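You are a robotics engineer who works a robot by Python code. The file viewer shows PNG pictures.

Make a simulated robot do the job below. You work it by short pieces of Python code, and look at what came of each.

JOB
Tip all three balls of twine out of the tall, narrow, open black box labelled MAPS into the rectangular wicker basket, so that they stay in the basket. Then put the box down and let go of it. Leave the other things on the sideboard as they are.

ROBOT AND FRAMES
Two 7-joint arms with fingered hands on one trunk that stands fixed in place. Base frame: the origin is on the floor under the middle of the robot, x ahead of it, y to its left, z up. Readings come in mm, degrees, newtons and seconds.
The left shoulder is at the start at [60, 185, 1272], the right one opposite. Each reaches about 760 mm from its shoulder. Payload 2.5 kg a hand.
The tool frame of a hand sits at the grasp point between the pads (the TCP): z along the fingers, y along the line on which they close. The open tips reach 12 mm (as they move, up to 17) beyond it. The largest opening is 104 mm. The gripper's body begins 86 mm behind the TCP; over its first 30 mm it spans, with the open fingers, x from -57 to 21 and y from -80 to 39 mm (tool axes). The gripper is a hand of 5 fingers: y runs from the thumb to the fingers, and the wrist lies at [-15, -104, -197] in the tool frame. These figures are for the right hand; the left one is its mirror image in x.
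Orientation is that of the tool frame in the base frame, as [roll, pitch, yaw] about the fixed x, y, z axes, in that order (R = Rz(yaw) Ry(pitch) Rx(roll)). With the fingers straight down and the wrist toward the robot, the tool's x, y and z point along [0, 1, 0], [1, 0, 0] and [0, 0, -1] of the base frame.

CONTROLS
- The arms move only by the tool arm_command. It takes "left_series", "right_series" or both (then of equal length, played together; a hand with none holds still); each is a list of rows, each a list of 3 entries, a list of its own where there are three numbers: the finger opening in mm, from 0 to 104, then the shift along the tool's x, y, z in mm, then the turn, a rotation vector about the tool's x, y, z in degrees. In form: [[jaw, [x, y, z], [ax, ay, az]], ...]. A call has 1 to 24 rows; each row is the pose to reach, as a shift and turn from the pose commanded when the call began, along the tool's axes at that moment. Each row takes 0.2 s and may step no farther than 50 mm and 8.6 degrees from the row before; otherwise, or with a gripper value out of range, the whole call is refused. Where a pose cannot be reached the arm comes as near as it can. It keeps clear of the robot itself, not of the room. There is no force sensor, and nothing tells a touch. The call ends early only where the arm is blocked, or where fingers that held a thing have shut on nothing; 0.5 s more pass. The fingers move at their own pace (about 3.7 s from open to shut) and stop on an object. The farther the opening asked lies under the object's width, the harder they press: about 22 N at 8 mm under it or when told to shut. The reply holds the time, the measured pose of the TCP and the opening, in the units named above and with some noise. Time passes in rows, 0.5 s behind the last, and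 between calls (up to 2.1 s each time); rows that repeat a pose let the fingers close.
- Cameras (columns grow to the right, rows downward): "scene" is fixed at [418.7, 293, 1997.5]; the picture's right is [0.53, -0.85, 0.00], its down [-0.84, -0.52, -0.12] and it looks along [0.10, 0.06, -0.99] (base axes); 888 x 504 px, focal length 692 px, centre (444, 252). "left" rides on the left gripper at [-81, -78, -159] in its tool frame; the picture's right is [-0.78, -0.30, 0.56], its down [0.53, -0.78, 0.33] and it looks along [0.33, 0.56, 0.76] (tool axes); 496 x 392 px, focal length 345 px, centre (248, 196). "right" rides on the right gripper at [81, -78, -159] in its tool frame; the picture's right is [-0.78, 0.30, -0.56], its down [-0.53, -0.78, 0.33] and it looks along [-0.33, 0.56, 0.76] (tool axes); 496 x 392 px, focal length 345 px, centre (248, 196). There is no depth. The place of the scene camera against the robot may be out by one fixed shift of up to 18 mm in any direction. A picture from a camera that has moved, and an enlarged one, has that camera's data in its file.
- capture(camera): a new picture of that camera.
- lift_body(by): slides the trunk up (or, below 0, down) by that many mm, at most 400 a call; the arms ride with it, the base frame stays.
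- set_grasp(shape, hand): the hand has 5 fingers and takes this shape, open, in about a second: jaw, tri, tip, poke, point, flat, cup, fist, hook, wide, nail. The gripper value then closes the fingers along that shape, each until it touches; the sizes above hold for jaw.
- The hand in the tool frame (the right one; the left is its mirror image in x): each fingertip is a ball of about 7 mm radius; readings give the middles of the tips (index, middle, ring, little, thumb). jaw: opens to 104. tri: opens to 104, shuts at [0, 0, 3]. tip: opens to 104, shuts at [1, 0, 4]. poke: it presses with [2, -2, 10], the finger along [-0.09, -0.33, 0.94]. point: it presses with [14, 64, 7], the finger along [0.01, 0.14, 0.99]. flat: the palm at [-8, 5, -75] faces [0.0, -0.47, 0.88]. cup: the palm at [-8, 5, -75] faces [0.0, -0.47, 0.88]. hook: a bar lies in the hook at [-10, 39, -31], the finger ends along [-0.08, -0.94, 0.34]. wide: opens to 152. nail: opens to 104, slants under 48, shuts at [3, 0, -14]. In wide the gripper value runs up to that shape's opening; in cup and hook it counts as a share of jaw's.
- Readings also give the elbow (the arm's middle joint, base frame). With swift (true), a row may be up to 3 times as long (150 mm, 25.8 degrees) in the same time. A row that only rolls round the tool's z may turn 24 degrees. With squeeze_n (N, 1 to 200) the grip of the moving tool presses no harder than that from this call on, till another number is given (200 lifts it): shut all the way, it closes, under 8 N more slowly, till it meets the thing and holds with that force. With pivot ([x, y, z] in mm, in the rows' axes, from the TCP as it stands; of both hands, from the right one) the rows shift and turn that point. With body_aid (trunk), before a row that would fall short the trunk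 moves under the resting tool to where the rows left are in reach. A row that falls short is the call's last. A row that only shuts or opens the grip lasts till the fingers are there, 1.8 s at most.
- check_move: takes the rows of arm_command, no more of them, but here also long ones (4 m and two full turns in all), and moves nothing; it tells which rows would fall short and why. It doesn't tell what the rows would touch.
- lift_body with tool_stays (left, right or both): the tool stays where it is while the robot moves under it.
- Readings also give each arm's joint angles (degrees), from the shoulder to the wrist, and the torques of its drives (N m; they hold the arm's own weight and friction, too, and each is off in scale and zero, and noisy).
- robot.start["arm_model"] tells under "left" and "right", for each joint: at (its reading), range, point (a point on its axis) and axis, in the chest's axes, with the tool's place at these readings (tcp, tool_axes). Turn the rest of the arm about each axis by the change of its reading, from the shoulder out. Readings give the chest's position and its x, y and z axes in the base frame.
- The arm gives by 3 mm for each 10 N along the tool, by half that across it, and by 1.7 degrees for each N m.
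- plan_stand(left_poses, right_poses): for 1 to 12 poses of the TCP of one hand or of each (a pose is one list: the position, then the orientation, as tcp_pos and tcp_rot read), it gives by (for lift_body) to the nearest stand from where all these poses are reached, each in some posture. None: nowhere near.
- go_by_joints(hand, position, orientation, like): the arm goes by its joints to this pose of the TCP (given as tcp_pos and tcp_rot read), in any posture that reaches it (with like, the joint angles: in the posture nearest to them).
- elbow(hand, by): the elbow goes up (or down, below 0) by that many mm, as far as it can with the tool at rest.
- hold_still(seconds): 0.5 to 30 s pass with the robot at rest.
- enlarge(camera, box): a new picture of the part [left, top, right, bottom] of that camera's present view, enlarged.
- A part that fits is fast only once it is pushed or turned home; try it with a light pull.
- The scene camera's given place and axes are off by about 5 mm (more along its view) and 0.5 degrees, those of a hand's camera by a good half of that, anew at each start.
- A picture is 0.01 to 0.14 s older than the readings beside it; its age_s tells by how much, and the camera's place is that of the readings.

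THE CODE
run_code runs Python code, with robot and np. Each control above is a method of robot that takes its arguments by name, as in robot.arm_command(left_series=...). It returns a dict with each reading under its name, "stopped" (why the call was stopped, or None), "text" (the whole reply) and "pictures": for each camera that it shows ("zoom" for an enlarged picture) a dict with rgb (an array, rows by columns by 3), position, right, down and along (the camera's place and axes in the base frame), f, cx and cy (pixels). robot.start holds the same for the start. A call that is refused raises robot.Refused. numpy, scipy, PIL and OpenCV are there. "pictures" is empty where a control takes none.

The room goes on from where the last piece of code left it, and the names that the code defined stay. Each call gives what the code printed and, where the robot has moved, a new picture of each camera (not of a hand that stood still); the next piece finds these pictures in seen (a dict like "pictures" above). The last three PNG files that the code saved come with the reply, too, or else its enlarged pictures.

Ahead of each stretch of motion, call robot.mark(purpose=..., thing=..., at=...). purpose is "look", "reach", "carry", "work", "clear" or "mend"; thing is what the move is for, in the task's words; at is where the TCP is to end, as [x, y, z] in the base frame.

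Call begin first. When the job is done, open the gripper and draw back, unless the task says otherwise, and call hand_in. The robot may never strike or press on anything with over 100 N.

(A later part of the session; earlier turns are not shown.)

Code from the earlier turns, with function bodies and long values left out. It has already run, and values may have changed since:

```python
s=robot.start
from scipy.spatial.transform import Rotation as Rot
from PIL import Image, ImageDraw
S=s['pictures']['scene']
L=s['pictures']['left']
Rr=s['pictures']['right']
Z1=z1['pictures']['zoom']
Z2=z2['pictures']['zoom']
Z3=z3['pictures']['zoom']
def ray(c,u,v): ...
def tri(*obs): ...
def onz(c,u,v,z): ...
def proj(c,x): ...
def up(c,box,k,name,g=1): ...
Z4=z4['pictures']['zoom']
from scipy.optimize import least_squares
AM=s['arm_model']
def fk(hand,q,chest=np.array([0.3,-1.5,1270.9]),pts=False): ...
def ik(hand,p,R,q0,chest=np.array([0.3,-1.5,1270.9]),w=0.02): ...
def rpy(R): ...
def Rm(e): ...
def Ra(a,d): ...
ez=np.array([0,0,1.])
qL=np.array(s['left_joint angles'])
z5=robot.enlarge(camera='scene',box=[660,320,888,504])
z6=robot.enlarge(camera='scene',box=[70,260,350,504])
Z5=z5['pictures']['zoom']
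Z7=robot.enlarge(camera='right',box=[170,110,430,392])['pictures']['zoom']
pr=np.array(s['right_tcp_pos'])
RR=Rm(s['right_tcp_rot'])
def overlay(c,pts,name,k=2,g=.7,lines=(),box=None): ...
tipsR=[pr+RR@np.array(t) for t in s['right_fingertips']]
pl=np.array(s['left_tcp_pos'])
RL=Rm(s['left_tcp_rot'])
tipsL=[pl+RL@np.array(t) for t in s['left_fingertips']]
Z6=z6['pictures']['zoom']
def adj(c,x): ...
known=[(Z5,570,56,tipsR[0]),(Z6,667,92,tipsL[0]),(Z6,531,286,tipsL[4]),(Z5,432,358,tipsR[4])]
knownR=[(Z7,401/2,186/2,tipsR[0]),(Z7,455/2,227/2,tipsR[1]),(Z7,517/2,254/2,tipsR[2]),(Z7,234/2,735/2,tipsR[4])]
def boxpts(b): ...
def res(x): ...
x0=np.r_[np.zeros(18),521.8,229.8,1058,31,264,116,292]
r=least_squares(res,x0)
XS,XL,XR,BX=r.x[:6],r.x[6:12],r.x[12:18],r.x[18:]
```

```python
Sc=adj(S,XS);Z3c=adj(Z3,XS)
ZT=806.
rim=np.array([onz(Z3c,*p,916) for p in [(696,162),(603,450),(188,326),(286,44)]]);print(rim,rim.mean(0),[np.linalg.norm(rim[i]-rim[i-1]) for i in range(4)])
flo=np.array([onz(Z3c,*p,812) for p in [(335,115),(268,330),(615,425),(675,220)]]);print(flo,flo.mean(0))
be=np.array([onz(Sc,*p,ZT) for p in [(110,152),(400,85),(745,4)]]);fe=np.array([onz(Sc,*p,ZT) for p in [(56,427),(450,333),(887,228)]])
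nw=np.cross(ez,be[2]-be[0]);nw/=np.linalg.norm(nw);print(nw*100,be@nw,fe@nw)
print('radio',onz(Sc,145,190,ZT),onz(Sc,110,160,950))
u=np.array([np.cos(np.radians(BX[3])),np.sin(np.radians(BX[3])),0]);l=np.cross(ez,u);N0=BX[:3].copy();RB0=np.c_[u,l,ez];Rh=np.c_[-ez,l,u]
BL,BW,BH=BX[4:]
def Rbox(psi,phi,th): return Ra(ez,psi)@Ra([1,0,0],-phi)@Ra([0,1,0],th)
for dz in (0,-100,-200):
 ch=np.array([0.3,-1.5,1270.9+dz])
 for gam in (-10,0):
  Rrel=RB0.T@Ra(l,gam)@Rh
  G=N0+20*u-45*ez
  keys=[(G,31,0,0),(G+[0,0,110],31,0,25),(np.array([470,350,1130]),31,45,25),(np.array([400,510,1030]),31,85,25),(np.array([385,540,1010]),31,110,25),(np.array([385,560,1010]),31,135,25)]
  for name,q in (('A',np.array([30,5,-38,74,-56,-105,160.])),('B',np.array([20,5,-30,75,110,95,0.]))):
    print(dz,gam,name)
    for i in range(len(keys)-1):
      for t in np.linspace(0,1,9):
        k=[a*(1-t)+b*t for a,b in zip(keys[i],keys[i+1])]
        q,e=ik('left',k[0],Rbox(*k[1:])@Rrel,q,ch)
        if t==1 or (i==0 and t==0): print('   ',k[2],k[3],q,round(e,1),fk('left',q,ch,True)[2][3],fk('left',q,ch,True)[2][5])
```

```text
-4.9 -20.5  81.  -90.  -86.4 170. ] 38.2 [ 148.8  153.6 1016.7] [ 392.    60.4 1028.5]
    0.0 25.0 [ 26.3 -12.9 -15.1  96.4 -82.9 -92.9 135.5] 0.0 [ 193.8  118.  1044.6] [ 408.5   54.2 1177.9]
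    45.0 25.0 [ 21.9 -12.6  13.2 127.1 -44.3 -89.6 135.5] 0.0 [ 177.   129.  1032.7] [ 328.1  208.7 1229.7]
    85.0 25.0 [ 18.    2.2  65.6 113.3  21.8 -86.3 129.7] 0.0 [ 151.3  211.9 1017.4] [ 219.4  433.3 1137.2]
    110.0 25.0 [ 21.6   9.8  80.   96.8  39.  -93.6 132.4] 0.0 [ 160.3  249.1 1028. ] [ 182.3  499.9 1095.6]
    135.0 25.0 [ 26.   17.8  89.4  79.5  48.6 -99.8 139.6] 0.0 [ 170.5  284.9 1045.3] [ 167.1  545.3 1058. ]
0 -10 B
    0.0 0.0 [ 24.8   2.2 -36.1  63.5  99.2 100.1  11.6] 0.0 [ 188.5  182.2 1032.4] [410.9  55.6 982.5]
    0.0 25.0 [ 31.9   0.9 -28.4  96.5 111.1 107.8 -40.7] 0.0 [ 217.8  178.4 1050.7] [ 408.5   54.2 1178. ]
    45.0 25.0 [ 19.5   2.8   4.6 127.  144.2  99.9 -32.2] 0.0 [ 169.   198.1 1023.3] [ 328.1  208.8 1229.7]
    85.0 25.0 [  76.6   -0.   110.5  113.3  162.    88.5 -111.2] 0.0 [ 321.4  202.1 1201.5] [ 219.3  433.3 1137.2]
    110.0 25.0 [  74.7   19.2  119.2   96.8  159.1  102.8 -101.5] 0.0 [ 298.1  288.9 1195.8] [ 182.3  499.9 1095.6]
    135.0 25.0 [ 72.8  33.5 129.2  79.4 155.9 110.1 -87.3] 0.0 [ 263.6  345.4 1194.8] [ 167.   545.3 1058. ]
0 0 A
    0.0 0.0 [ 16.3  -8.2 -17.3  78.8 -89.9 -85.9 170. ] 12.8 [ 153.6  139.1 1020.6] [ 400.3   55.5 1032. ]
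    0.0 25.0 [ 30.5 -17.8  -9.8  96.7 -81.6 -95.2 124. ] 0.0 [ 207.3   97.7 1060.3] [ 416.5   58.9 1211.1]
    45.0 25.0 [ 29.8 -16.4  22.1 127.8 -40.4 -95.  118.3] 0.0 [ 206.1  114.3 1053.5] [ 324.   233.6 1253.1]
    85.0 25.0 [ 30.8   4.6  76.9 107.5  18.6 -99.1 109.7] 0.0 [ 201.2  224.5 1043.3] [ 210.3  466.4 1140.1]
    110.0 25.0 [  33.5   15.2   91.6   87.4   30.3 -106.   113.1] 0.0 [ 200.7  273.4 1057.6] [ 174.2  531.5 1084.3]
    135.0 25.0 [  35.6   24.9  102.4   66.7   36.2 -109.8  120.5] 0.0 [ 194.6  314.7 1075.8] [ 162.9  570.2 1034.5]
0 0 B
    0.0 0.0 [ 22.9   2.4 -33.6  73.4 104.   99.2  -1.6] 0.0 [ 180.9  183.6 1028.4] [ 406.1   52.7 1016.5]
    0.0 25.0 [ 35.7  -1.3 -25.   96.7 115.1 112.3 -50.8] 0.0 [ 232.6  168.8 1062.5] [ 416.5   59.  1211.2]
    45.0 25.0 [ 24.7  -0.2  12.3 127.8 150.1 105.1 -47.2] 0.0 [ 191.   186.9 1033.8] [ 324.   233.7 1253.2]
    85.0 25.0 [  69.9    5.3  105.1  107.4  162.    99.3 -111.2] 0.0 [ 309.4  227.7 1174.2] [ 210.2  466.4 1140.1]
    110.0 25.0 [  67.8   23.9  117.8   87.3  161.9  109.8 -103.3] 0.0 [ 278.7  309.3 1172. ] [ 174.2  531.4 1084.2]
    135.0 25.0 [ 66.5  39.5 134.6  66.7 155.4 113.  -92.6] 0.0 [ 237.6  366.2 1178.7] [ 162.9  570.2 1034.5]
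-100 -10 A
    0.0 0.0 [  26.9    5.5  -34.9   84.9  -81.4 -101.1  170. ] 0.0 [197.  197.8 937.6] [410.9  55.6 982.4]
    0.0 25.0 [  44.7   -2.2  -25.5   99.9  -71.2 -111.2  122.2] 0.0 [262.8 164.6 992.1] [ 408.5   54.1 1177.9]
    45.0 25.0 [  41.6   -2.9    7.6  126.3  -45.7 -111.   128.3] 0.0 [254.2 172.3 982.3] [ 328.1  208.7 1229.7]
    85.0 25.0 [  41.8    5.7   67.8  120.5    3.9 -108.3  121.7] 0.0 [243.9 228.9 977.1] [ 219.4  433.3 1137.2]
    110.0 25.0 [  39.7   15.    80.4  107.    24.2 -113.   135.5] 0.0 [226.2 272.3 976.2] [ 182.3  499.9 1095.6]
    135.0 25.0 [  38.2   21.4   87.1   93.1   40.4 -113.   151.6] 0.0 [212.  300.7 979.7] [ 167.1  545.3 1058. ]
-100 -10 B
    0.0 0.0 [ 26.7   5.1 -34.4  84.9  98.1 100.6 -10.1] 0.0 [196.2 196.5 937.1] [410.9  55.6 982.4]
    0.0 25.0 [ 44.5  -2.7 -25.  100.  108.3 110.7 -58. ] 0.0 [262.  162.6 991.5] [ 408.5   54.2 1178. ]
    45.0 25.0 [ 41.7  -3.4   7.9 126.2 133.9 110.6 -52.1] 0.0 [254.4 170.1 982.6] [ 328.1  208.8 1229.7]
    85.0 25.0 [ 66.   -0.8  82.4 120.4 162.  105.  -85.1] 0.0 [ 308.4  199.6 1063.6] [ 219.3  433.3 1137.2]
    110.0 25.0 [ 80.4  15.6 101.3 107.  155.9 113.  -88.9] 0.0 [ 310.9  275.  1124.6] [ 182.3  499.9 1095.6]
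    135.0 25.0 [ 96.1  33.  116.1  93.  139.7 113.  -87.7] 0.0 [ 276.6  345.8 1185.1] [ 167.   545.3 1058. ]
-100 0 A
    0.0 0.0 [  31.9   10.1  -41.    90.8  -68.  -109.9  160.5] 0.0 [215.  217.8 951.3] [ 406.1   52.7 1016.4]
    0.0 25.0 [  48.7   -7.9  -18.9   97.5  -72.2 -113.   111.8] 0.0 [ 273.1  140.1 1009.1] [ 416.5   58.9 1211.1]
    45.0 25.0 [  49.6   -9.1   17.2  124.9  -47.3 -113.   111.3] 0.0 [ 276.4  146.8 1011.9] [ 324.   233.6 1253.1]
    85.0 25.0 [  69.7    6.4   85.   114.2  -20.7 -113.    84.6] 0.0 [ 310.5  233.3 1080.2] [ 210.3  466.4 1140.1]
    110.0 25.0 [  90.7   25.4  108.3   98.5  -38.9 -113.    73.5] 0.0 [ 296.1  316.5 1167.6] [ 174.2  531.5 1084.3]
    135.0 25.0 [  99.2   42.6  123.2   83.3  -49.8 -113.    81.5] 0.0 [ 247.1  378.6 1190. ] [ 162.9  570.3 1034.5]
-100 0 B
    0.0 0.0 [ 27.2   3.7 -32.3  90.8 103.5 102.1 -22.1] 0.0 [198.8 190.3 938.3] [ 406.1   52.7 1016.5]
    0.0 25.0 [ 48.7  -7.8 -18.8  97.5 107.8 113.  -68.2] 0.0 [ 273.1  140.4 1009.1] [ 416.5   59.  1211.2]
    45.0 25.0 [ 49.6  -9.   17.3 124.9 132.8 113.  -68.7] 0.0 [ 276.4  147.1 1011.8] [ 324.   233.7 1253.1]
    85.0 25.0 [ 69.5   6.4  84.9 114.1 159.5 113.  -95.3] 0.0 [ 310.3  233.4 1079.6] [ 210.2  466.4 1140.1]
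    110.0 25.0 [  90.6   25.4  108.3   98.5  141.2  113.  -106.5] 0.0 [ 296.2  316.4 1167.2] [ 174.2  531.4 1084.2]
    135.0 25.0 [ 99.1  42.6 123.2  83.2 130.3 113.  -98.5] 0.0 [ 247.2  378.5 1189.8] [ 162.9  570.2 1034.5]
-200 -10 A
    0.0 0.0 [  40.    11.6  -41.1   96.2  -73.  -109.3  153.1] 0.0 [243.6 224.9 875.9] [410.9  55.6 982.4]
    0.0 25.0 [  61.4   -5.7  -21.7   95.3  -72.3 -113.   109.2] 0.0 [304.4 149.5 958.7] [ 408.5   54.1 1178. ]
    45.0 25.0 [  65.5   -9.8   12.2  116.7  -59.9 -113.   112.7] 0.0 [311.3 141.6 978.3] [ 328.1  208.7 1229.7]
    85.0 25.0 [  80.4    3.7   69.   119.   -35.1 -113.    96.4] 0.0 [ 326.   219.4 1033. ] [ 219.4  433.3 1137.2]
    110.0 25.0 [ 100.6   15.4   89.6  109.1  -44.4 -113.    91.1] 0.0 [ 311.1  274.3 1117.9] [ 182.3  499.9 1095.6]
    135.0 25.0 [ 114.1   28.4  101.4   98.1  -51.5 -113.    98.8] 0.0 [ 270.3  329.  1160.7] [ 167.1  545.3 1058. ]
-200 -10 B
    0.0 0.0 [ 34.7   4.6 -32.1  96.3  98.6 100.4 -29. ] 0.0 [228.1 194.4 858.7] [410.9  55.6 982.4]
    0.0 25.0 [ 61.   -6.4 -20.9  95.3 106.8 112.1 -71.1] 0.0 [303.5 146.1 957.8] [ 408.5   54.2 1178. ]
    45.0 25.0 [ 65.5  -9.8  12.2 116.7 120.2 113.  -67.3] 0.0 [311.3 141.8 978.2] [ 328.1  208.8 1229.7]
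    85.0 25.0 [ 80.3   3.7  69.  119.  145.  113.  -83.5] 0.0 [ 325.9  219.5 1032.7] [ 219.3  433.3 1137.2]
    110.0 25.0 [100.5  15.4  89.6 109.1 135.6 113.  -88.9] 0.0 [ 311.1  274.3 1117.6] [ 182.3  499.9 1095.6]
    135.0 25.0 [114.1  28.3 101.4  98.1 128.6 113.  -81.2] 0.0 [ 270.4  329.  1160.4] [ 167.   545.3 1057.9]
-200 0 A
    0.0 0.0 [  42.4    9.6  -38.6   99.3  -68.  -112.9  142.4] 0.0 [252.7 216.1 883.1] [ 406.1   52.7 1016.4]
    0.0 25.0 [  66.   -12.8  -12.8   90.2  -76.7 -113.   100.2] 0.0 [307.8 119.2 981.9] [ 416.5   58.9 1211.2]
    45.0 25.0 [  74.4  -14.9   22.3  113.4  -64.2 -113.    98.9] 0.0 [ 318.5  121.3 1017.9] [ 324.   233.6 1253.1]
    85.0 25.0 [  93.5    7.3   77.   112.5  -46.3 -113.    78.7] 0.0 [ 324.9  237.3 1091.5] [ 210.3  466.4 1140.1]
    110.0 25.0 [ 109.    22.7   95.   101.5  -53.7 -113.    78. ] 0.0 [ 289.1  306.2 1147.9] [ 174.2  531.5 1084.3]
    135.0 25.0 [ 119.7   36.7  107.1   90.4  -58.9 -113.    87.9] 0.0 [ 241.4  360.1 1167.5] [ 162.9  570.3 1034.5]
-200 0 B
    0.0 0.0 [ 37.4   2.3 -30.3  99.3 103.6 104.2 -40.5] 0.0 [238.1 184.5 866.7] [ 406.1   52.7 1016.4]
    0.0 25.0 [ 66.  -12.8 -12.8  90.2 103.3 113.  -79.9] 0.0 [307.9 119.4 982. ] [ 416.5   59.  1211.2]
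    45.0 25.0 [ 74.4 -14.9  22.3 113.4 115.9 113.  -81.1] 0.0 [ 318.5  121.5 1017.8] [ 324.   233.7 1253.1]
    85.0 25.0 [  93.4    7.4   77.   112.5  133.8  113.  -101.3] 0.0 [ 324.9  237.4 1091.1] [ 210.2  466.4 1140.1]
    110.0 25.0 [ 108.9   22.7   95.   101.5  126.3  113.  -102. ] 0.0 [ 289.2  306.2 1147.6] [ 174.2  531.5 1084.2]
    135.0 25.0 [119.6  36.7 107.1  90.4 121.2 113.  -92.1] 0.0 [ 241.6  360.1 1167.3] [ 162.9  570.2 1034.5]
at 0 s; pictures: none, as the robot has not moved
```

```python
print(rim,rim.mean(0),[round(np.linalg.norm(rim[i]-rim[i-1])) for i in range(4)]);print(flo,flo.mean(0));print(nw*100,be@nw,fe@nw)
print('radio',onz(Sc,145,190,ZT),onz(Sc,110,160,950))
RG=np.array(AM['left']['range'])
def ikm(p,R,q0,ch):
    def f(q):
        T,RT=fk('left',q,ch)
        m=np.minimum(q-RG[:,0],RG[:,1]-q)
        return np.r_[T-p,3*np.degrees(Rot.from_matrix(RT@R.T).as_rotvec()),0.002*(q-q0),1.0*np.exp(-m/8)]
    r=least_squares(f,q0);q=r.x
    return q,np.minimum(q-RG[:,0],RG[:,1]-q).min(),np.linalg.norm(r.fun[:6])
for dz in (0,-50,-100):
 ch=np.array([0.3,-1.5,1270.9+dz])
 for gam,yw in ((-10,0),(0,0),(0,-6),(8,0)):
  Rrel=RB0.T@Ra(l,gam)@Ra(ez,yw)@Rh
  G=N0+20*u-50*ez
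  keys=[(G-70*u,31,0,0),(G,31,0,0),(G+[0,0,105],31,0,25),(np.array([470,350,1110]),31,45,25),(np.array([400,510,1030]),31,85,25),(np.array([385,540,1020]),31,110,20),(np.array([385,560,1020]),31,135,20)]
  q=np.array([30,5,-38,74,-56,-105,160.]);o=[]
  for k in keys:
    q,m,e=ikm(k[0],Rbox(*k[1:])@Rrel,q,ch);o.append(m)
  print(dz,gam,yw,np.array(o))
```

```text
[[624.4 466.2 916. ]
 [394.6 408.  916. ]
 [307.1 734.2 916. ]
 [535.5 795.1 916. ]] [465.4 600.9 916. ] [341, 237, 338, 236]
[[517.  772.  812. ]
 [330.1 716.8 812. ]
 [416.4 421.6 812. ]
 [592.6 471.5 812. ]] [464.  595.5 812. ]
[70.6 70.8 -0. ] [943.6 942.5 943.6] [499.7 497.2 495.7]
radio [346.4 872.2 806. ] [364.5 874.5 950. ]
0 -10 0 [-14.3 -17.3  16.1  17.9  29.3  27.2  20.3]
0 0 0 [-3.1 -6.  12.7 16.  25.1 27.3 27.5]
0 0 -6 [-2.  -4.1 15.  13.7 30.1 30.3 29.2]
0 8 0 [ 6.9  4.9  9.8 11.8 22.4 27.3 27.6]
-50 -10 0 [-4.1 -8.6 14.4 15.8 22.  19.6 13.7]
-50 0 0 [ 7.8  4.6 10.7 11.2 21.  24.  19.3]
-50 0 -6 [ 8.8  6.6 12.6 12.5 23.1 26.9 22.2]
-50 8 0 [15.4 14.7  7.8  7.9 20.  21.8  8.6]
-100 -10 0 [ 6.4  1.6 12.8 12.  15.5 12.6  7.6]
-100 0 0 [16.4 14.5  8.9  8.1 20.4 25.3 23.4]
-100 0 -6 [19.6 16.4 10.4  9.1 20.2 20.8 15. ]
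-100 8 0 [14.2 18.2  6.1  5.7 21.  25.5 20. ]
at 0 s; pictures: none, as the robot has not moved
```

```python
from scipy.spatial.transform import Slerp
def ease(n,a=0.25):
    t=np.arange(1,n+1)/n;v=1/(1-a)
    return np.where(t<a,v*t*t/(2*a),np.where(t>1-a,1-v*(1-t)**2/(2*a),v*(t-a/2)))
def line(P0,P1,n,a=0.25):
    sl=Slerp([0,1],Rot.from_matrix([P0[1],P1[1]]))
    return [(P0[0]*(1-t)+P1[0]*t,sl(min(t,1)).as_matrix()) for t in ease(n,a)]
def rows(P0,poses,jaw):
    jaw=np.broadcast_to(jaw,len(poses))
    return [[float(j),(P0[1].T@(p-P0[0])).round(2).tolist(),np.degrees(Rot.from_matrix(P0[1].T@R).as_rotvec()).round(2).tolist()] for j,(p,R) in zip(jaw,poses)]
def pose(r,h='left'): return np.array(r[h+'_tcp_pos'],float),Rm(r[h+'_tcp_rot'])
G=N0+20*u-50*ez;RG0=Ra(ez,-2)@Rh
PRE=G-65*u
robot.mark(purpose='reach',thing='black box labelled MAPS',at=G.round().tolist())
r=robot.lift_body(by=-90)
r=robot.set_grasp(shape='wide',hand='left');print(r['text'])
CL=pose(r);CR=pose(r,'right')
pl_=line(CL,(PRE,RG0),18);pr_=line(CR,(CR[0]+[-30,-130,0],CR[1]),18)
for p,R in pl_[::2]:
    print([ (RB0.T@(p+R@np.array(t)-N0)).round() for t in r['left_fingertips'][::2]])
print(robot.check_move(left_series=rows(CL,pl_,152),right_series=rows(CR,pr_,104))['text'])
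```

```text
clock: 2.6
left_tcp_pos: [305.1, 431.6, 1149.4]
left_tcp_rot: [180.0, 0.0, 89.8]
left_gripper_width: 151.5
left_shape: wide
left_fingertips: [[-5.6, 81.9, -13.8], [10.8, 82.1, -11.6], [27.5, 79.0, -13.1], [43.2, 73.1, -31.6], [-0.6, -83.3, -14.2]]
left_joint angles: [-9.9, 74.8, 66.2, 109.1, 85.9, -110.5, 5.4]
left_joint torques: [2.67, 8.46, 3.49, -0.7, -0.09, 0.76, -0.05]
left_elbow: [57.5, 448.7, 1125.5]
right_tcp_pos: [512.9, 6.3, 1206.5]
right_tcp_rot: [-180.0, 0.0, 89.9]
right_gripper_width: 103.9
right_shape: jaw
right_fingertips: [[5.2, 57.5, 3.4], [-10.5, 59.2, 3.9], [-27.4, 59.4, 0.5], [-43.3, 57.6, -19.1], [0.4, -59.1, 1.7]]
right_joint angles: [113.4, 11.5, -75.2, 72.9, -106.4, 97.2, -121.3]
right_joint torques: [11.55, 0.16, 3.71, -0.76, -0.66, -0.3, -0.11]
right_elbow: [301.4, -221.0, 1290.3]
trunk travel left (down, up): [-577.0, 363.0]
chest position: [-0.2, 1.1, 1181.4]
chest axes: [[1.0, 0.0, 0.0], [0.0, 1.0, 0.0], [0.0, 0.0, 1.0]]
[array([ -1., 224.,  87.]), array([ 13., 254.,  86.]), array([-142.,  312.,   85.])]
[array([  3., 215.,  87.]), array([ 14., 246.,  84.]), array([-144.,  287.,   69.])]
[array([  8., 201.,  85.]), array([ 14., 233.,  76.]), array([-146.,  235.,   38.])]
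[array([  7., 187.,  76.]), array([  7., 216.,  60.]), array([-142.,  171.,    8.])]
[array([ -1., 173.,  60.]), array([ -5., 197.,  38.]), array([-131.,  107.,  -17.])]
[array([-15., 155.,  37.]), array([-20., 172.,   9.]), array([-115.,   44.,  -34.])]
[array([-32., 130.,   6.]), array([-36., 139., -26.]), array([-94., -14., -44.])]
[array([-47., 102., -25.]), array([-49., 103., -58.]), array([-74., -60., -49.])]
[array([-55.,  85., -42.]), array([-55.,  82., -75.]), array([-63., -80., -49.])]
left hand would fall short: row 7, 8, 9, 10, 11, 12, 13, 14, 15, 16, 17, 18 (row 7: joint 4 at its end (1 is at the shoulder); short by 10.0 mm and 5.0 degrees; another posture of the arm reaches the last pose; with body_aid the robot looks for a place from which the rows are in reach)
left fingertips at the last pose, as now bent (base frame): [[414.0, 276.0, 1032.0], [416.0, 277.0, 1015.0], [416.0, 274.0, 998.0], [402.0, 260.0, 982.0], [494.0, 132.0, 1027.0]]
right fingertips at the last pose, as now bent (base frame): [[541.0, -118.0, 1204.0], [542.0, -135.0, 1203.0], [542.0, -152.0, 1207.0], [540.0, -167.0, 1226.0], [424.0, -124.0, 1205.0]]
at 3 s; pictures: scene, right, left
```

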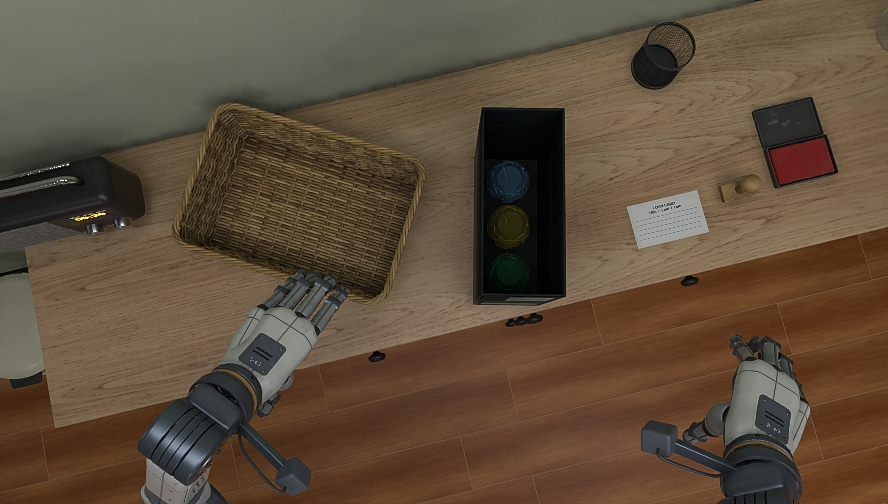

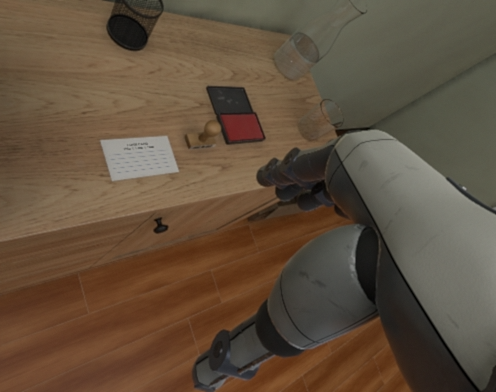

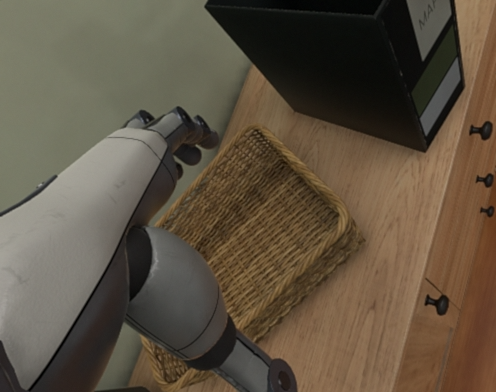

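```python
CH=np.array([0,0,1181.2]);q0=np.array(r['left_joint angles'])
q1,m,e=ikm(PRE,RG0,np.array([30,5,-38,74,-56,-105,160.]),CH);print(q1,m,e)
TW=np.array(r['left_fingertips'])
def boxdist(p):
    x=RB0.T@(p-N0);lo=np.array([0,-BW/2,-BH]);hi=np.array([BL,BW/2,0])
    d=np.maximum(lo-x,x-hi)
    return np.linalg.norm(np.maximum(d,0))+min(d.max(),0)
def qpath(x,t): return q0+(q1-q0)*t+x[:7]*np.sin(np.pi*t)+x[7:]*np.sin(2*np.pi*t)
ts=np.linspace(0,1,16)
def f(x):
    o=[];prev=None
    for t in ts:
        q=qpath(x,t);T,R=fk('left',q,CH);m=np.minimum(q-RG[:,0],RG[:,1]-q)
        o+=list(30*np.exp(-m/6))+[2*max(0,48-boxdist(T+R@k)) for k in TW]
        if prev: o+=list(T-prev[0])+list(3*np.degrees(Rot.from_matrix(R@prev[1].T).as_rotvec()))+list(1.0*(q-prev[2]))
        prev=(T,R,q)
    return np.array(o)
xx=least_squares(f,np.zeros(14)).x
pl_=[fk('left',qpath(xx,t),CH) for t in ease(19)];pl_[-1]=(PRE,RG0)
for t,(p,R) in list(zip(ease(19),pl_))[::2]: print(p,qpath(xx,t),round(min(boxdist(p+R@k) for k in TW)))
pr_=line(CR,(CR[0]+[-30,-130,0],CR[1]),19)
print(robot.check_move(left_series=rows(CL,pl_,152),right_series=rows(CR,pr_,104))['text'])
def boxlines(N,RB):
    P=lambda a,y,h:N+RB@np.array([a*BL,y*BW/2,-h*BH]);o=[]
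    for h in(0,1):
        o+=[(P(0,1,h),P(1,1,h)),(P(1,1,h),P(1,-1,h)),(P(1,-1,h),P(0,-1,h)),(P(0,-1,h),P(0,1,h))]
    o+=[(P(a,y,0),P(a,y,1)) for a in(0,1) for y in(1,-1)]
    return o
L1=seen['left']
overlay(L1,[], 'a.png',lines=boxlines(N0,RB0)+[(rim[i],rim[i-1]) for i in range(4)])
```

```text
[ 12.3  -4.8 -30.5 101.2 -90.8 -96.9 155.6] 16.40724791646312 0.0011948227907208986
[ 306.8  430.9 1147.9] [  -9.5   74.3   65.7  109.7   85.3 -110.1    6.4] 189
[ 323.9  422.7 1138.8] [  -6.4   70.2   62.   114.9   80.2 -106.5   14.2] 183
[ 362.2  402.7 1123.2] [ -0.8  61.9  52.9 124.6  67.3 -99.8  30. ] 166
[ 411.2  378.1 1099.8] [  4.   51.7  36.9 133.8  43.6 -93.   49.4] 141
[ 451.2  349.4 1075.3] [  6.6  40.8  16.1 138.5  10.9 -88.5  69.8] 74
[ 471.1  315.4 1058.5] [  7.8  29.4  -4.9 137.1 -24.6 -86.9  91.1] 49
[ 474.2  280.4 1047.6] [  8.8  17.4 -20.4 128.9 -55.3 -88.5 113.5] 48
[ 471.1  246.8 1035.5] [ 10.4   5.6 -28.  115.4 -76.8 -92.4 135.9] 51
[ 467.3  221.  1027.7] [ 11.8  -2.2 -30.  104.8 -87.5 -95.8 150.7] 57
[ 465.5  210.5 1026.4] [ 12.3  -4.8 -30.5 101.2 -90.8 -96.9 155.6] 60
every row is in reach
left fingertips at the last pose, as now bent (base frame): [[414.0, 276.0, 1032.0], [416.0, 277.0, 1015.0], [416.0, 274.0, 998.0], [402.0, 260.0, 982.0], [494.0, 132.0, 1027.0]]
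right fingertips at the last pose, as now bent (base frame): [[541.0, -118.0, 1204.0], [542.0, -135.0, 1203.0], [542.0, -152.0, 1207.0], [540.0, -167.0, 1226.0], [424.0, -124.0, 1205.0]]
at 3 s; pictures: scene, a.png
```

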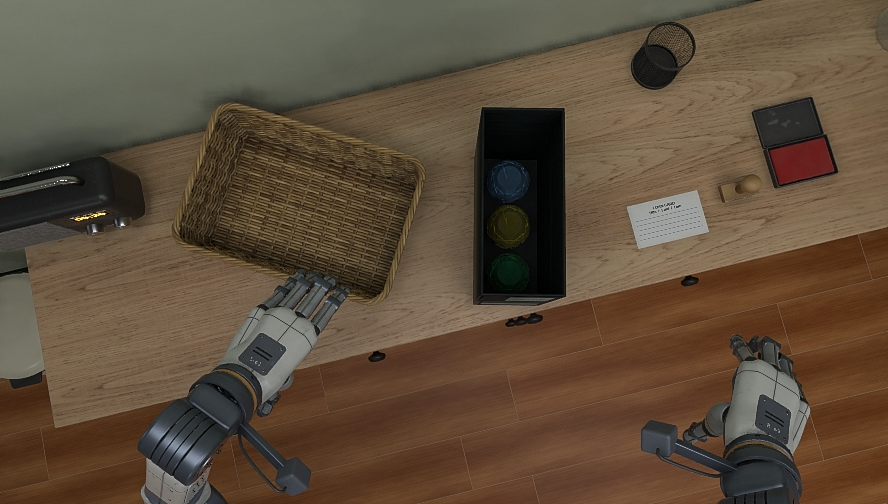

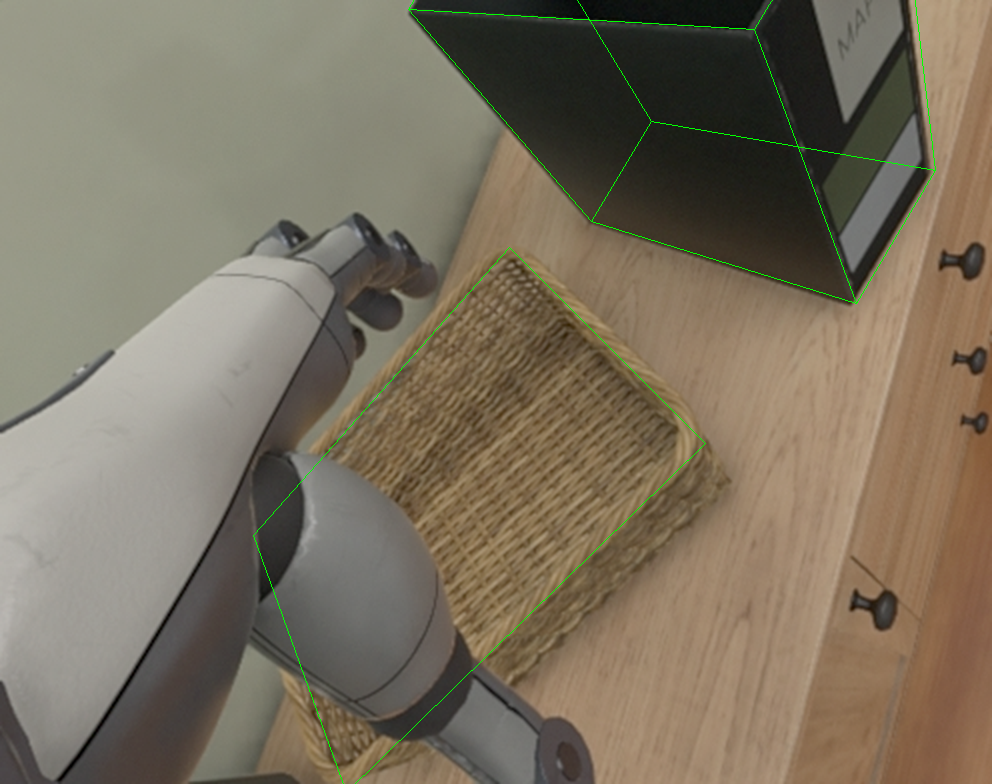

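```python
r=robot.arm_command(left_series=rows(CL,pl_,152),right_series=rows(CR,pr_,104));print(r['text'])
CL=pl_[-1];CR=pr_[-1]
print(pose(r)[0]-CL[0],np.degrees(Rot.from_matrix(pose(r)[1]@CL[1].T).as_rotvec()))
Za=robot.enlarge(camera='scene',box=[420,250,640,420])['pictures']['zoom']
p,R=pose(r)
overlay(adj(Za,XS),[p+R@np.array(t) for t in r['left_fingertips']],'a.png',1,lines=boxlines(N0,RB0))
overlay(r['pictures']['left'],[p+R@np.array(t) for t in r['left_fingertips']],'b.png',2,lines=boxlines(N0,RB0))
```

```text
Traceback (most recent call last):
  File "code12", line 2, in <module>
    r=robot.arm_command(left_series=rows(CL,pl_,152),right_series=rows(CR,pr_,104));print(r['text'])
Refused: row 5 steps farther than a row can; nothing moved
at 3 s; pictures: scene
```

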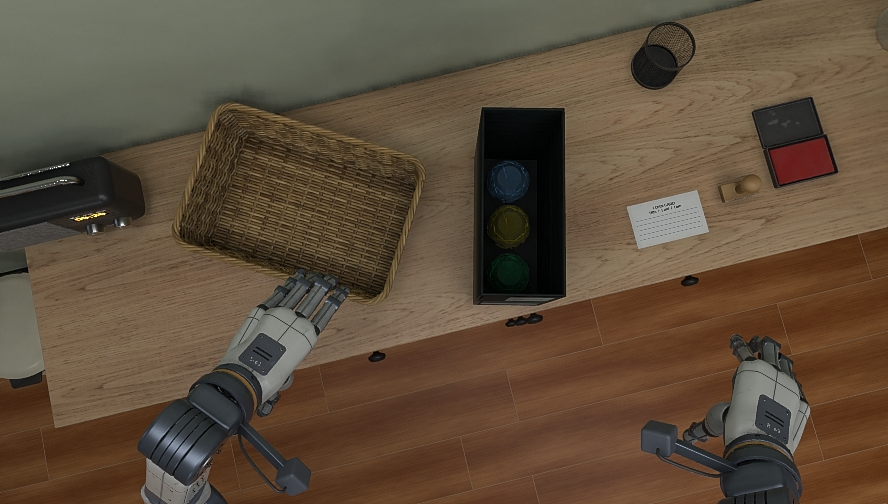

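```python
def steps(P0,ps):
    a=[P0]+list(ps)
    return max(np.linalg.norm(a[i+1][0]-a[i][0]) for i in range(len(ps))),max(np.degrees(Rot.from_matrix(a[i+1][1]@a[i][1].T).magnitude()) for i in range(len(ps)))
pl_=[fk('left',qpath(xx,t),CH) for t in ease(22,.18)];pl_[-1]=(PRE,RG0)
pr_=line(CR,(CR[0]+[-30,-130,0],CR[1]),22)
print(steps(CL,pl_))
r=robot.arm_command(left_series=rows(CL,pl_,152),right_series=rows(CR,pr_,104));print(r['text'])
CL=pl_[-1];CR=pr_[-1]
print(pose(r)[0]-CL[0],np.degrees(Rot.from_matrix(pose(r)[1]@CL[1].T).as_rotvec()))
Za=robot.enlarge(camera='scene',box=[420,250,640,420])['pictures']['zoom']
p,R=pose(r)
L2=robot.capture(camera='left')['pictures']['left']
overlay(adj(Za,XS),[p+R@np.array(t) for t in r['left_fingertips']],'a.png',1,lines=boxlines(N0,RB0))
overlay(L2,[p+R@np.array(t) for t in r['left_fingertips']],'b.png',2,lines=boxlines(N0,RB0))
```

```text
(np.float64(23.68414389442979), np.float64(8.102925418258563))
clock: 7.5
left_tcp_pos: [465.8, 211.0, 1025.8]
left_tcp_rot: [9.1, 90.0, 38.1]
left_gripper_width: 151.6
left_shape: wide
left_fingertips: [[-5.8, 83.2, -15.2], [11.5, 83.1, -12.3], [27.8, 84.1, -17.3], [44.5, 76.4, -36.0], [0.2, -82.9, -14.8]]
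left_joint angles: [17.4, 2.7, -38.2, 100.9, -83.2, -106.4, 156.4]
left_joint torques: [6.33, -1.94, 0.72, 1.99, -1.03, 0.41, -0.13]
left_elbow: [155.8, 186.6, 928.5]
right_tcp_pos: [483.8, -123.1, 1208.3]
right_tcp_rot: [-180.0, 0.0, 89.9]
right_gripper_width: 103.9
right_shape: jaw
right_fingertips: [[5.2, 57.5, 3.4], [-10.5, 59.2, 3.9], [-27.4, 59.4, 0.5], [-43.3, 57.6, -19.1], [0.4, -59.1, 1.7]]
right_joint angles: [111.7, 37.3, -71.3, 93.6, -101.7, 99.8, -126.7]
right_joint torques: [10.69, -1.74, 4.1, -0.97, -0.63, -0.36, -0.09]
right_elbow: [268.4, -332.3, 1269.6]
left joints allow a turn about the tool's z of: [350.0, -30.0]
right joints allow a turn about the tool's z of: [90.0, -40.0]
trunk travel left (down, up): [-577.0, 363.0]
chest position: [-0.3, -0.2, 1182.2]
chest axes: [[1.0, 0.0, 0.0], [0.0, 1.0, 0.0], [0.0, 0.0, 1.0]]
[ 0.3  0.5 -0.6] [ 0.  -0.   0.2]
at 7 s; pictures: scene, right, left, a.png, b.png
```

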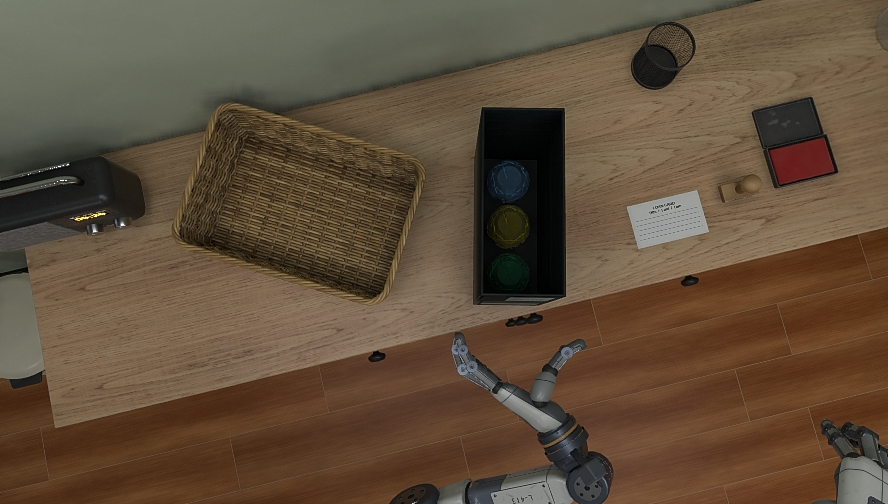

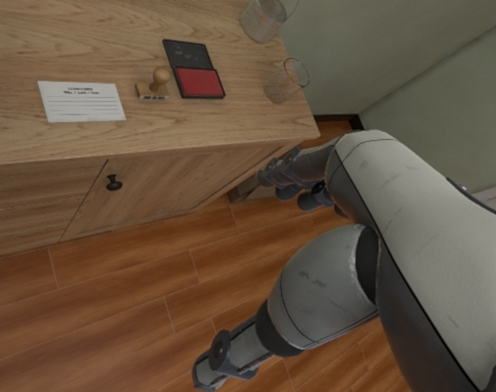

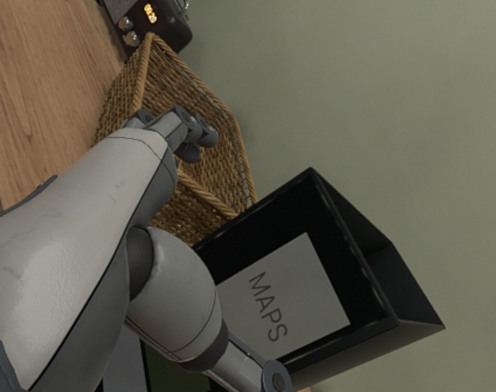

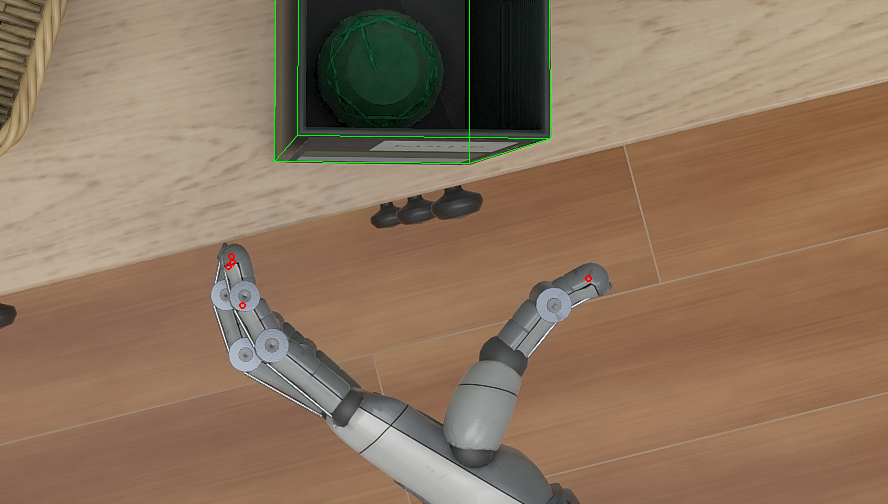

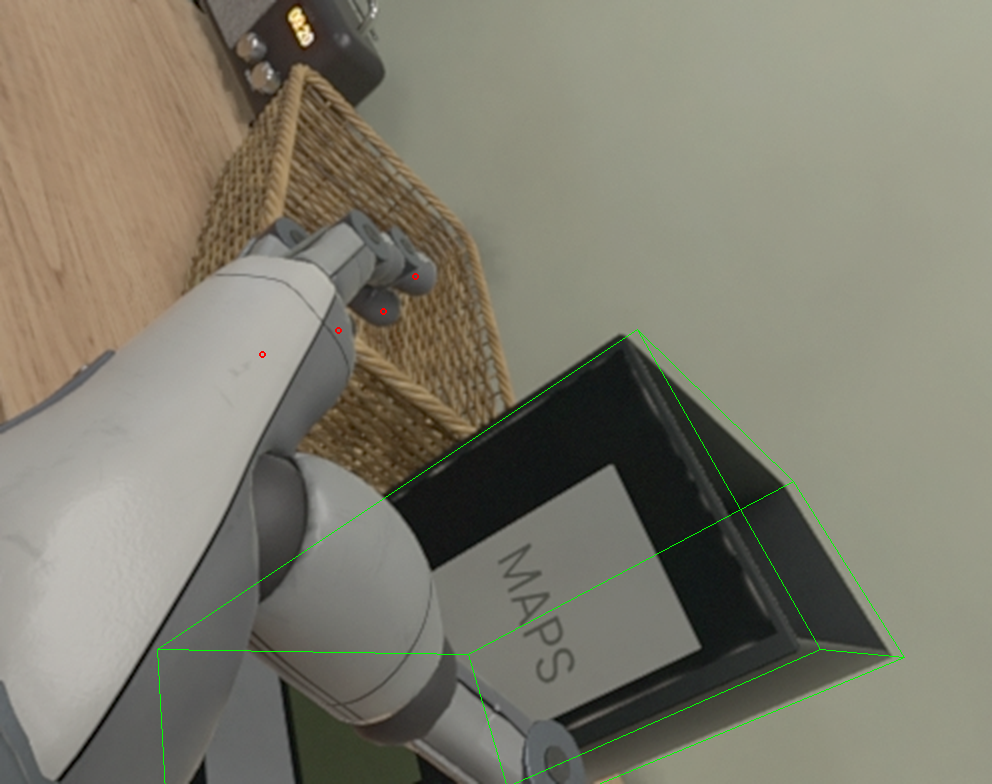

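```python
def adjh(c,x,Rt):  # correction fixed in the tool frame
    return adj(c,np.r_[Rt@x[:3],Rt@x[3:6]])
p2,R2=pose(r);tips2=[p2+R2@np.array(t) for t in r['left_fingertips']]
def res2(x):
    o=list(res(x));xs,xl,b=x[:6],x[6:12],x[18:25];B=boxpts(b)
    xt=np.r_[RL.T@xl[:3],RL.T@xl[3:]]
    c=adjh(L2,xt,R2)
    for k,px in [((0,1,0),(621,334)),((0,-1,0),(799,650)),((1,-1,0),(892,656)),((1,1,0),(784,486))]: o+=list((proj(c,B(*k))-np.array(px)/2)/.8)
    for i,px in [(0,(418,274)),(1,(382,307))]: o+=list((proj(c,tips2[i])-np.array(px)/2)/1.5)
    c=adjh(L1,xt,RL)
    for k,px in [((1,1,0),(409,13)),((0,1,0),(755,32)),((0,1,1),(853,304)),((0,-1,1),(929,172))]: o+=list((proj(c,B(*k))-np.array(px)/2)/1)
    for i,px in [(0,(235,262)),(4,(593,279))]: o+=list((proj(adj(Za,xs),tips2[i])-px)/3)
    return np.array(o)
rr=least_squares(res2,np.r_[XS,XL,XR,BX]);print(rr.x,rr.fun[-24:])
XS,XL,XR,BX=rr.x[:6],rr.x[6:12],rr.x[12:18],rr.x[18:];XT=np.r_[RL.T@XL[:3],RL.T@XL[3:]]
u=np.array([np.cos(np.radians(BX[3])),np.sin(np.radians(BX[3])),0]);l=np.cross(ez,u);N0=BX[:3].copy();RB0=np.c_[u,l,ez];Rh=np.c_[-ez,l,u];BL,BW,BH=BX[4:];ZT=N0[2]-BH
print(ZT)
Z3c=adj(Z3,XS);c=adjh(L2,XT,R2)
print('basket',tri((Z3c,196,323),(c,303/2,72/2)),tri((Z3c,292,50),(c,467/2,235/2)),tri((Z3c,600,442),(adj(Z4,XL),744/2,320/2)),tri((Z3c,688,166),(adj(Z4,XL),492/2,62/2)))
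for n,px,x in [('thMCP',(505,355),0),('thIP',(553,305),-9),('ixPIP',(272,345),-15),('ixDIP',(244,296),-13),('mPIP',(245,355),2),('mDIP',(226,295),4)]:
    print(n,R2.T@(onz(adj(Za,XS),*px,p2[2]-x)-p2))
```

```text
[ -10.7    0.7   -7.1    0.1    0.2   -0.3   -1.5    1.3   -0.    -0.2    0.2   -0.2    1.6    2.3   -1.1    0.1    0.4    0.3  504.8  233.4 1070.9
   30.7  258.4  112.3  272.4] [ 0.8 -0.2  0.3  0.2 -0.1  0.6 -0.6 -1.3 -1.5 -0.9 -0.3 -0.3 -0.5 -0.4 -0.9  1.  -0.2  0.3  1.   0.6 -0.7  0.6 -1.3 -0.2]
798.4817806993842
basket (array([314. , 727.6, 924.6]), [0.4, 0.4]) (array([531.7, 784.1, 927.7]), [1.6, 1.6]) (array([398.9, 413.2, 913.5]), [0.9, 0.9]) (array([621.2, 468.8, 905.7]), [3.2, 3.2])
thMCP [ -0.  -44.6 -51.6]
thIP [ -9.  -64.8 -27.6]
ixPIP [-15.   64.  -51.2]
ixDIP [-13.   77.7 -29.6]
mPIP [  2.   75.7 -57. ]
mDIP [  4.   85.7 -29.9]
at 7 s; pictures: none, as the robot has not moved
```

```python
G=N0+21*u-6*l-46*ez
robot.mark(purpose='reach',thing='black box labelled MAPS',at=G.round().tolist())
ps=line(CL,(G,RG0),7,.3)+[(G,RG0)]*2
r=robot.arm_command(left_series=rows(CL,ps,[152]*7+[98]*2));print(r['text']);CL=ps[-1]
def look(r,N=None,RB=None,box=[420,220,640,390]):
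    global Zs,Lc
    Zs=adj(robot.enlarge(camera='scene',box=box)['pictures']['zoom'],XS)
    p,R=pose(r);Lc=adjh(robot.capture(camera='left')['pictures']['left'],XT,R)
    ln=boxlines(N,RB) if N is not None else ()
    tp=[p+R@np.array(t) for t in r['left_fingertips']]
    overlay(Zs,tp,'a.png',1,lines=ln);overlay(Lc,tp,'b.png',2,lines=ln)
look(r,N0,RB0)
```

```text
clock: 11.2
left_tcp_pos: [525.9, 239.9, 1023.8]
left_tcp_rot: [115.9, 89.9, 145.0]
left_gripper_width: 110.9
left_shape: wide
left_fingertips: [[-5.4, 62.8, 0.7], [10.8, 57.9, 4.4], [27.9, 58.0, -0.2], [42.5, 55.6, -19.2], [0.5, -68.2, -2.5]]
left_joint angles: [25.2, 2.9, -32.0, 88.6, -77.0, -99.3, 161.2]
left_joint torques: [8.5, -0.51, 0.86, 2.43, -1.21, 0.57, -0.05]
left_elbow: [188.5, 189.0, 942.8]
right_tcp_pos: [483.8, -123.0, 1208.3]
right_tcp_rot: [-180.0, 0.0, 89.9]
right_gripper_width: 103.9
right_shape: jaw
right_fingertips: [[5.2, 57.5, 3.4], [-10.5, 59.2, 3.9], [-27.4, 59.4, 0.5], [-43.3, 57.6, -19.1], [0.4, -59.1, 1.7]]
right_joint angles: [111.7, 37.3, -71.4, 93.6, -101.7, 99.8, -126.7]
right_joint torques: [10.44, -1.5, 4.02, -0.93, -0.62, -0.36, -0.1]
right_elbow: [268.4, -332.3, 1269.6]
left joints allow a turn about the tool's z of: [360.0, -20.0]
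trunk travel left (down, up): [-577.0, 363.0]
chest position: [-0.4, -0.2, 1182.2]
chest axes: [[1.0, 0.0, 0.0001], [0.0, 1.0, 0.0], [-0.0001, 0.0, 1.0]]
at 11 s; pictures: scene, left, a.png, b.png
```

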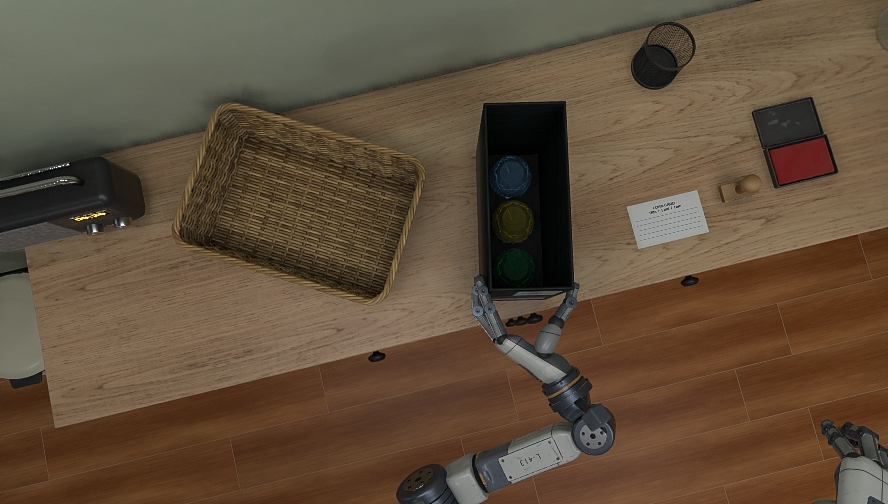

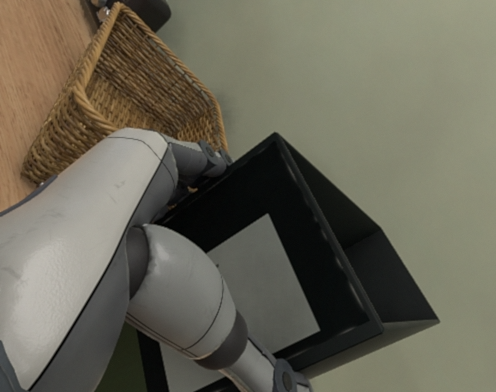

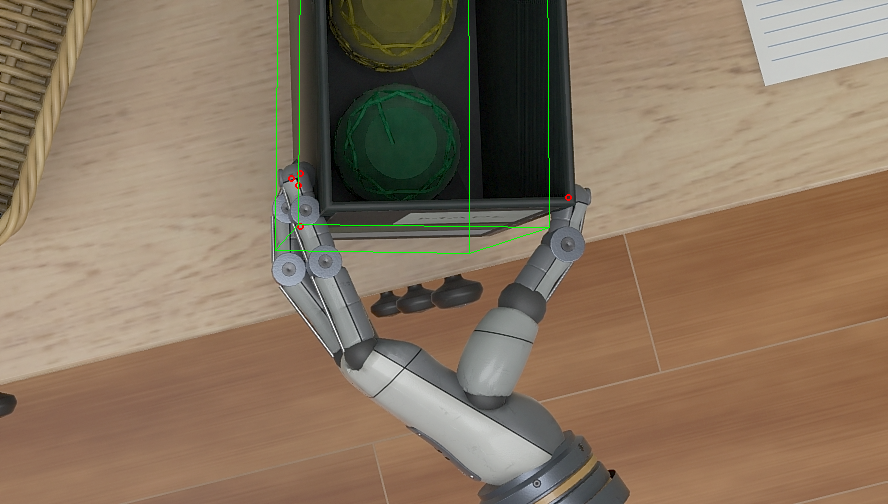

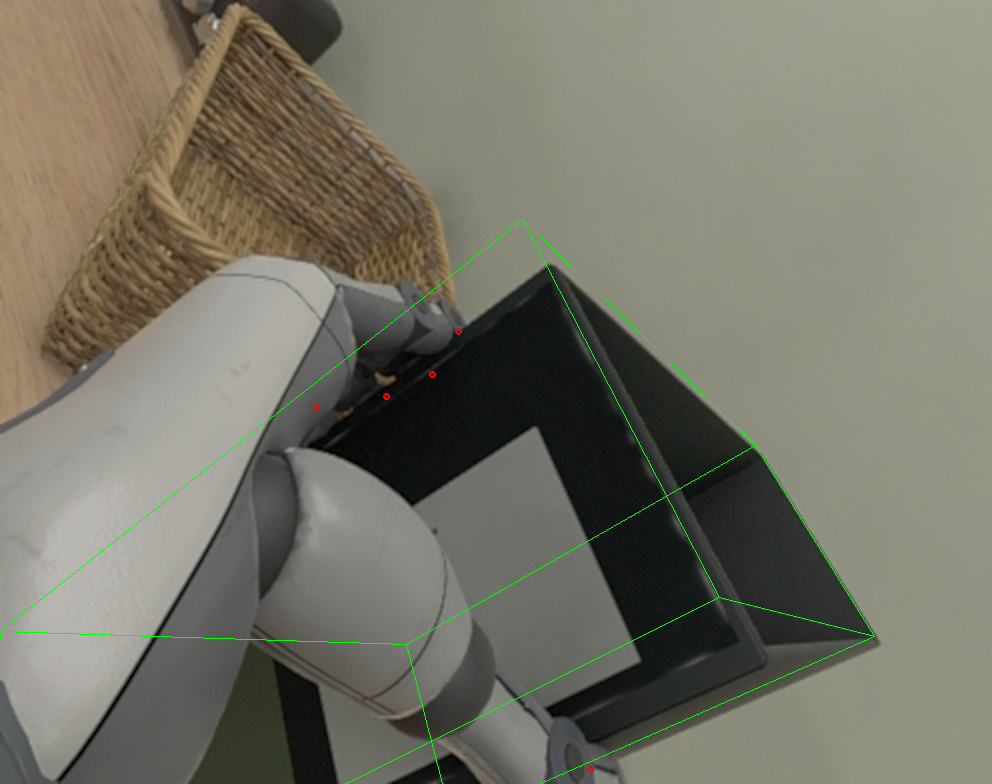

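```python
def fitbox(obs,N,RB):
    def mk(x): return N+x[:3],Rot.from_rotvec(np.radians(x[3:])).as_matrix()@RB
    def f(x):
        n,R=mk(x);o=[]
        for c,k,px in obs: o+=list(proj(c,n+R@np.array([k[0]*BL,k[1]*BW/2,-k[2]*BH]))-np.array(px))
        return np.r_[o,x*1e-3]
    z=least_squares(f,np.zeros(6));return (*mk(z.x),z.fun[:-6])
Sc=adj(S,XS)
h=lambda a,b:(a/2,b/2)
N1,RB1,e=fitbox([(Zs,(0,1,0),(320,211)),(Zs,(0,-1,0),(575,205)),(Sc,(1,1,0),(483,102.5)),(Sc,(1,-1,0),(566,101)),(Lc,(0,1,0),h(551,264)),(Lc,(0,-1,0),h(767,660)),(Lc,(1,-1,0),h(879,644)),(Lc,(1,1,0),h(759,449))],N0,RB0)
p,R=pose(r);print(N1,rpy(RB1),e)
for y in(1,-1): print(R.T@(N1+RB1@np.array([0,y*BW/2,-46])-p))
Zb=robot.enlarge(camera='scene',box=[455,265,603,349])['pictures']['zoom'];up(Zb,(60,0,800,400),2,'a.png',.6)
Zc=robot.enlarge(camera='left',box=[150,125,270,225])['pictures']['zoom'];up(Zc,(0,0,496,392),2,'b.png',.5)
```

```text
[ 518.1  227.9 1070.8] [-0.3  0.  32.8] [ 4.5 -1.   0.3 -0.9  0.9  0.4 -0.3 -0.2 -1.7 -2.4 -1.4 -2.1  0.3 -1.2 -0.1  1.6]
[ -0.6  49.1 -16.3]
[ -1.3 -62.9  -9. ]
at 11 s; pictures: a.png, b.png
```

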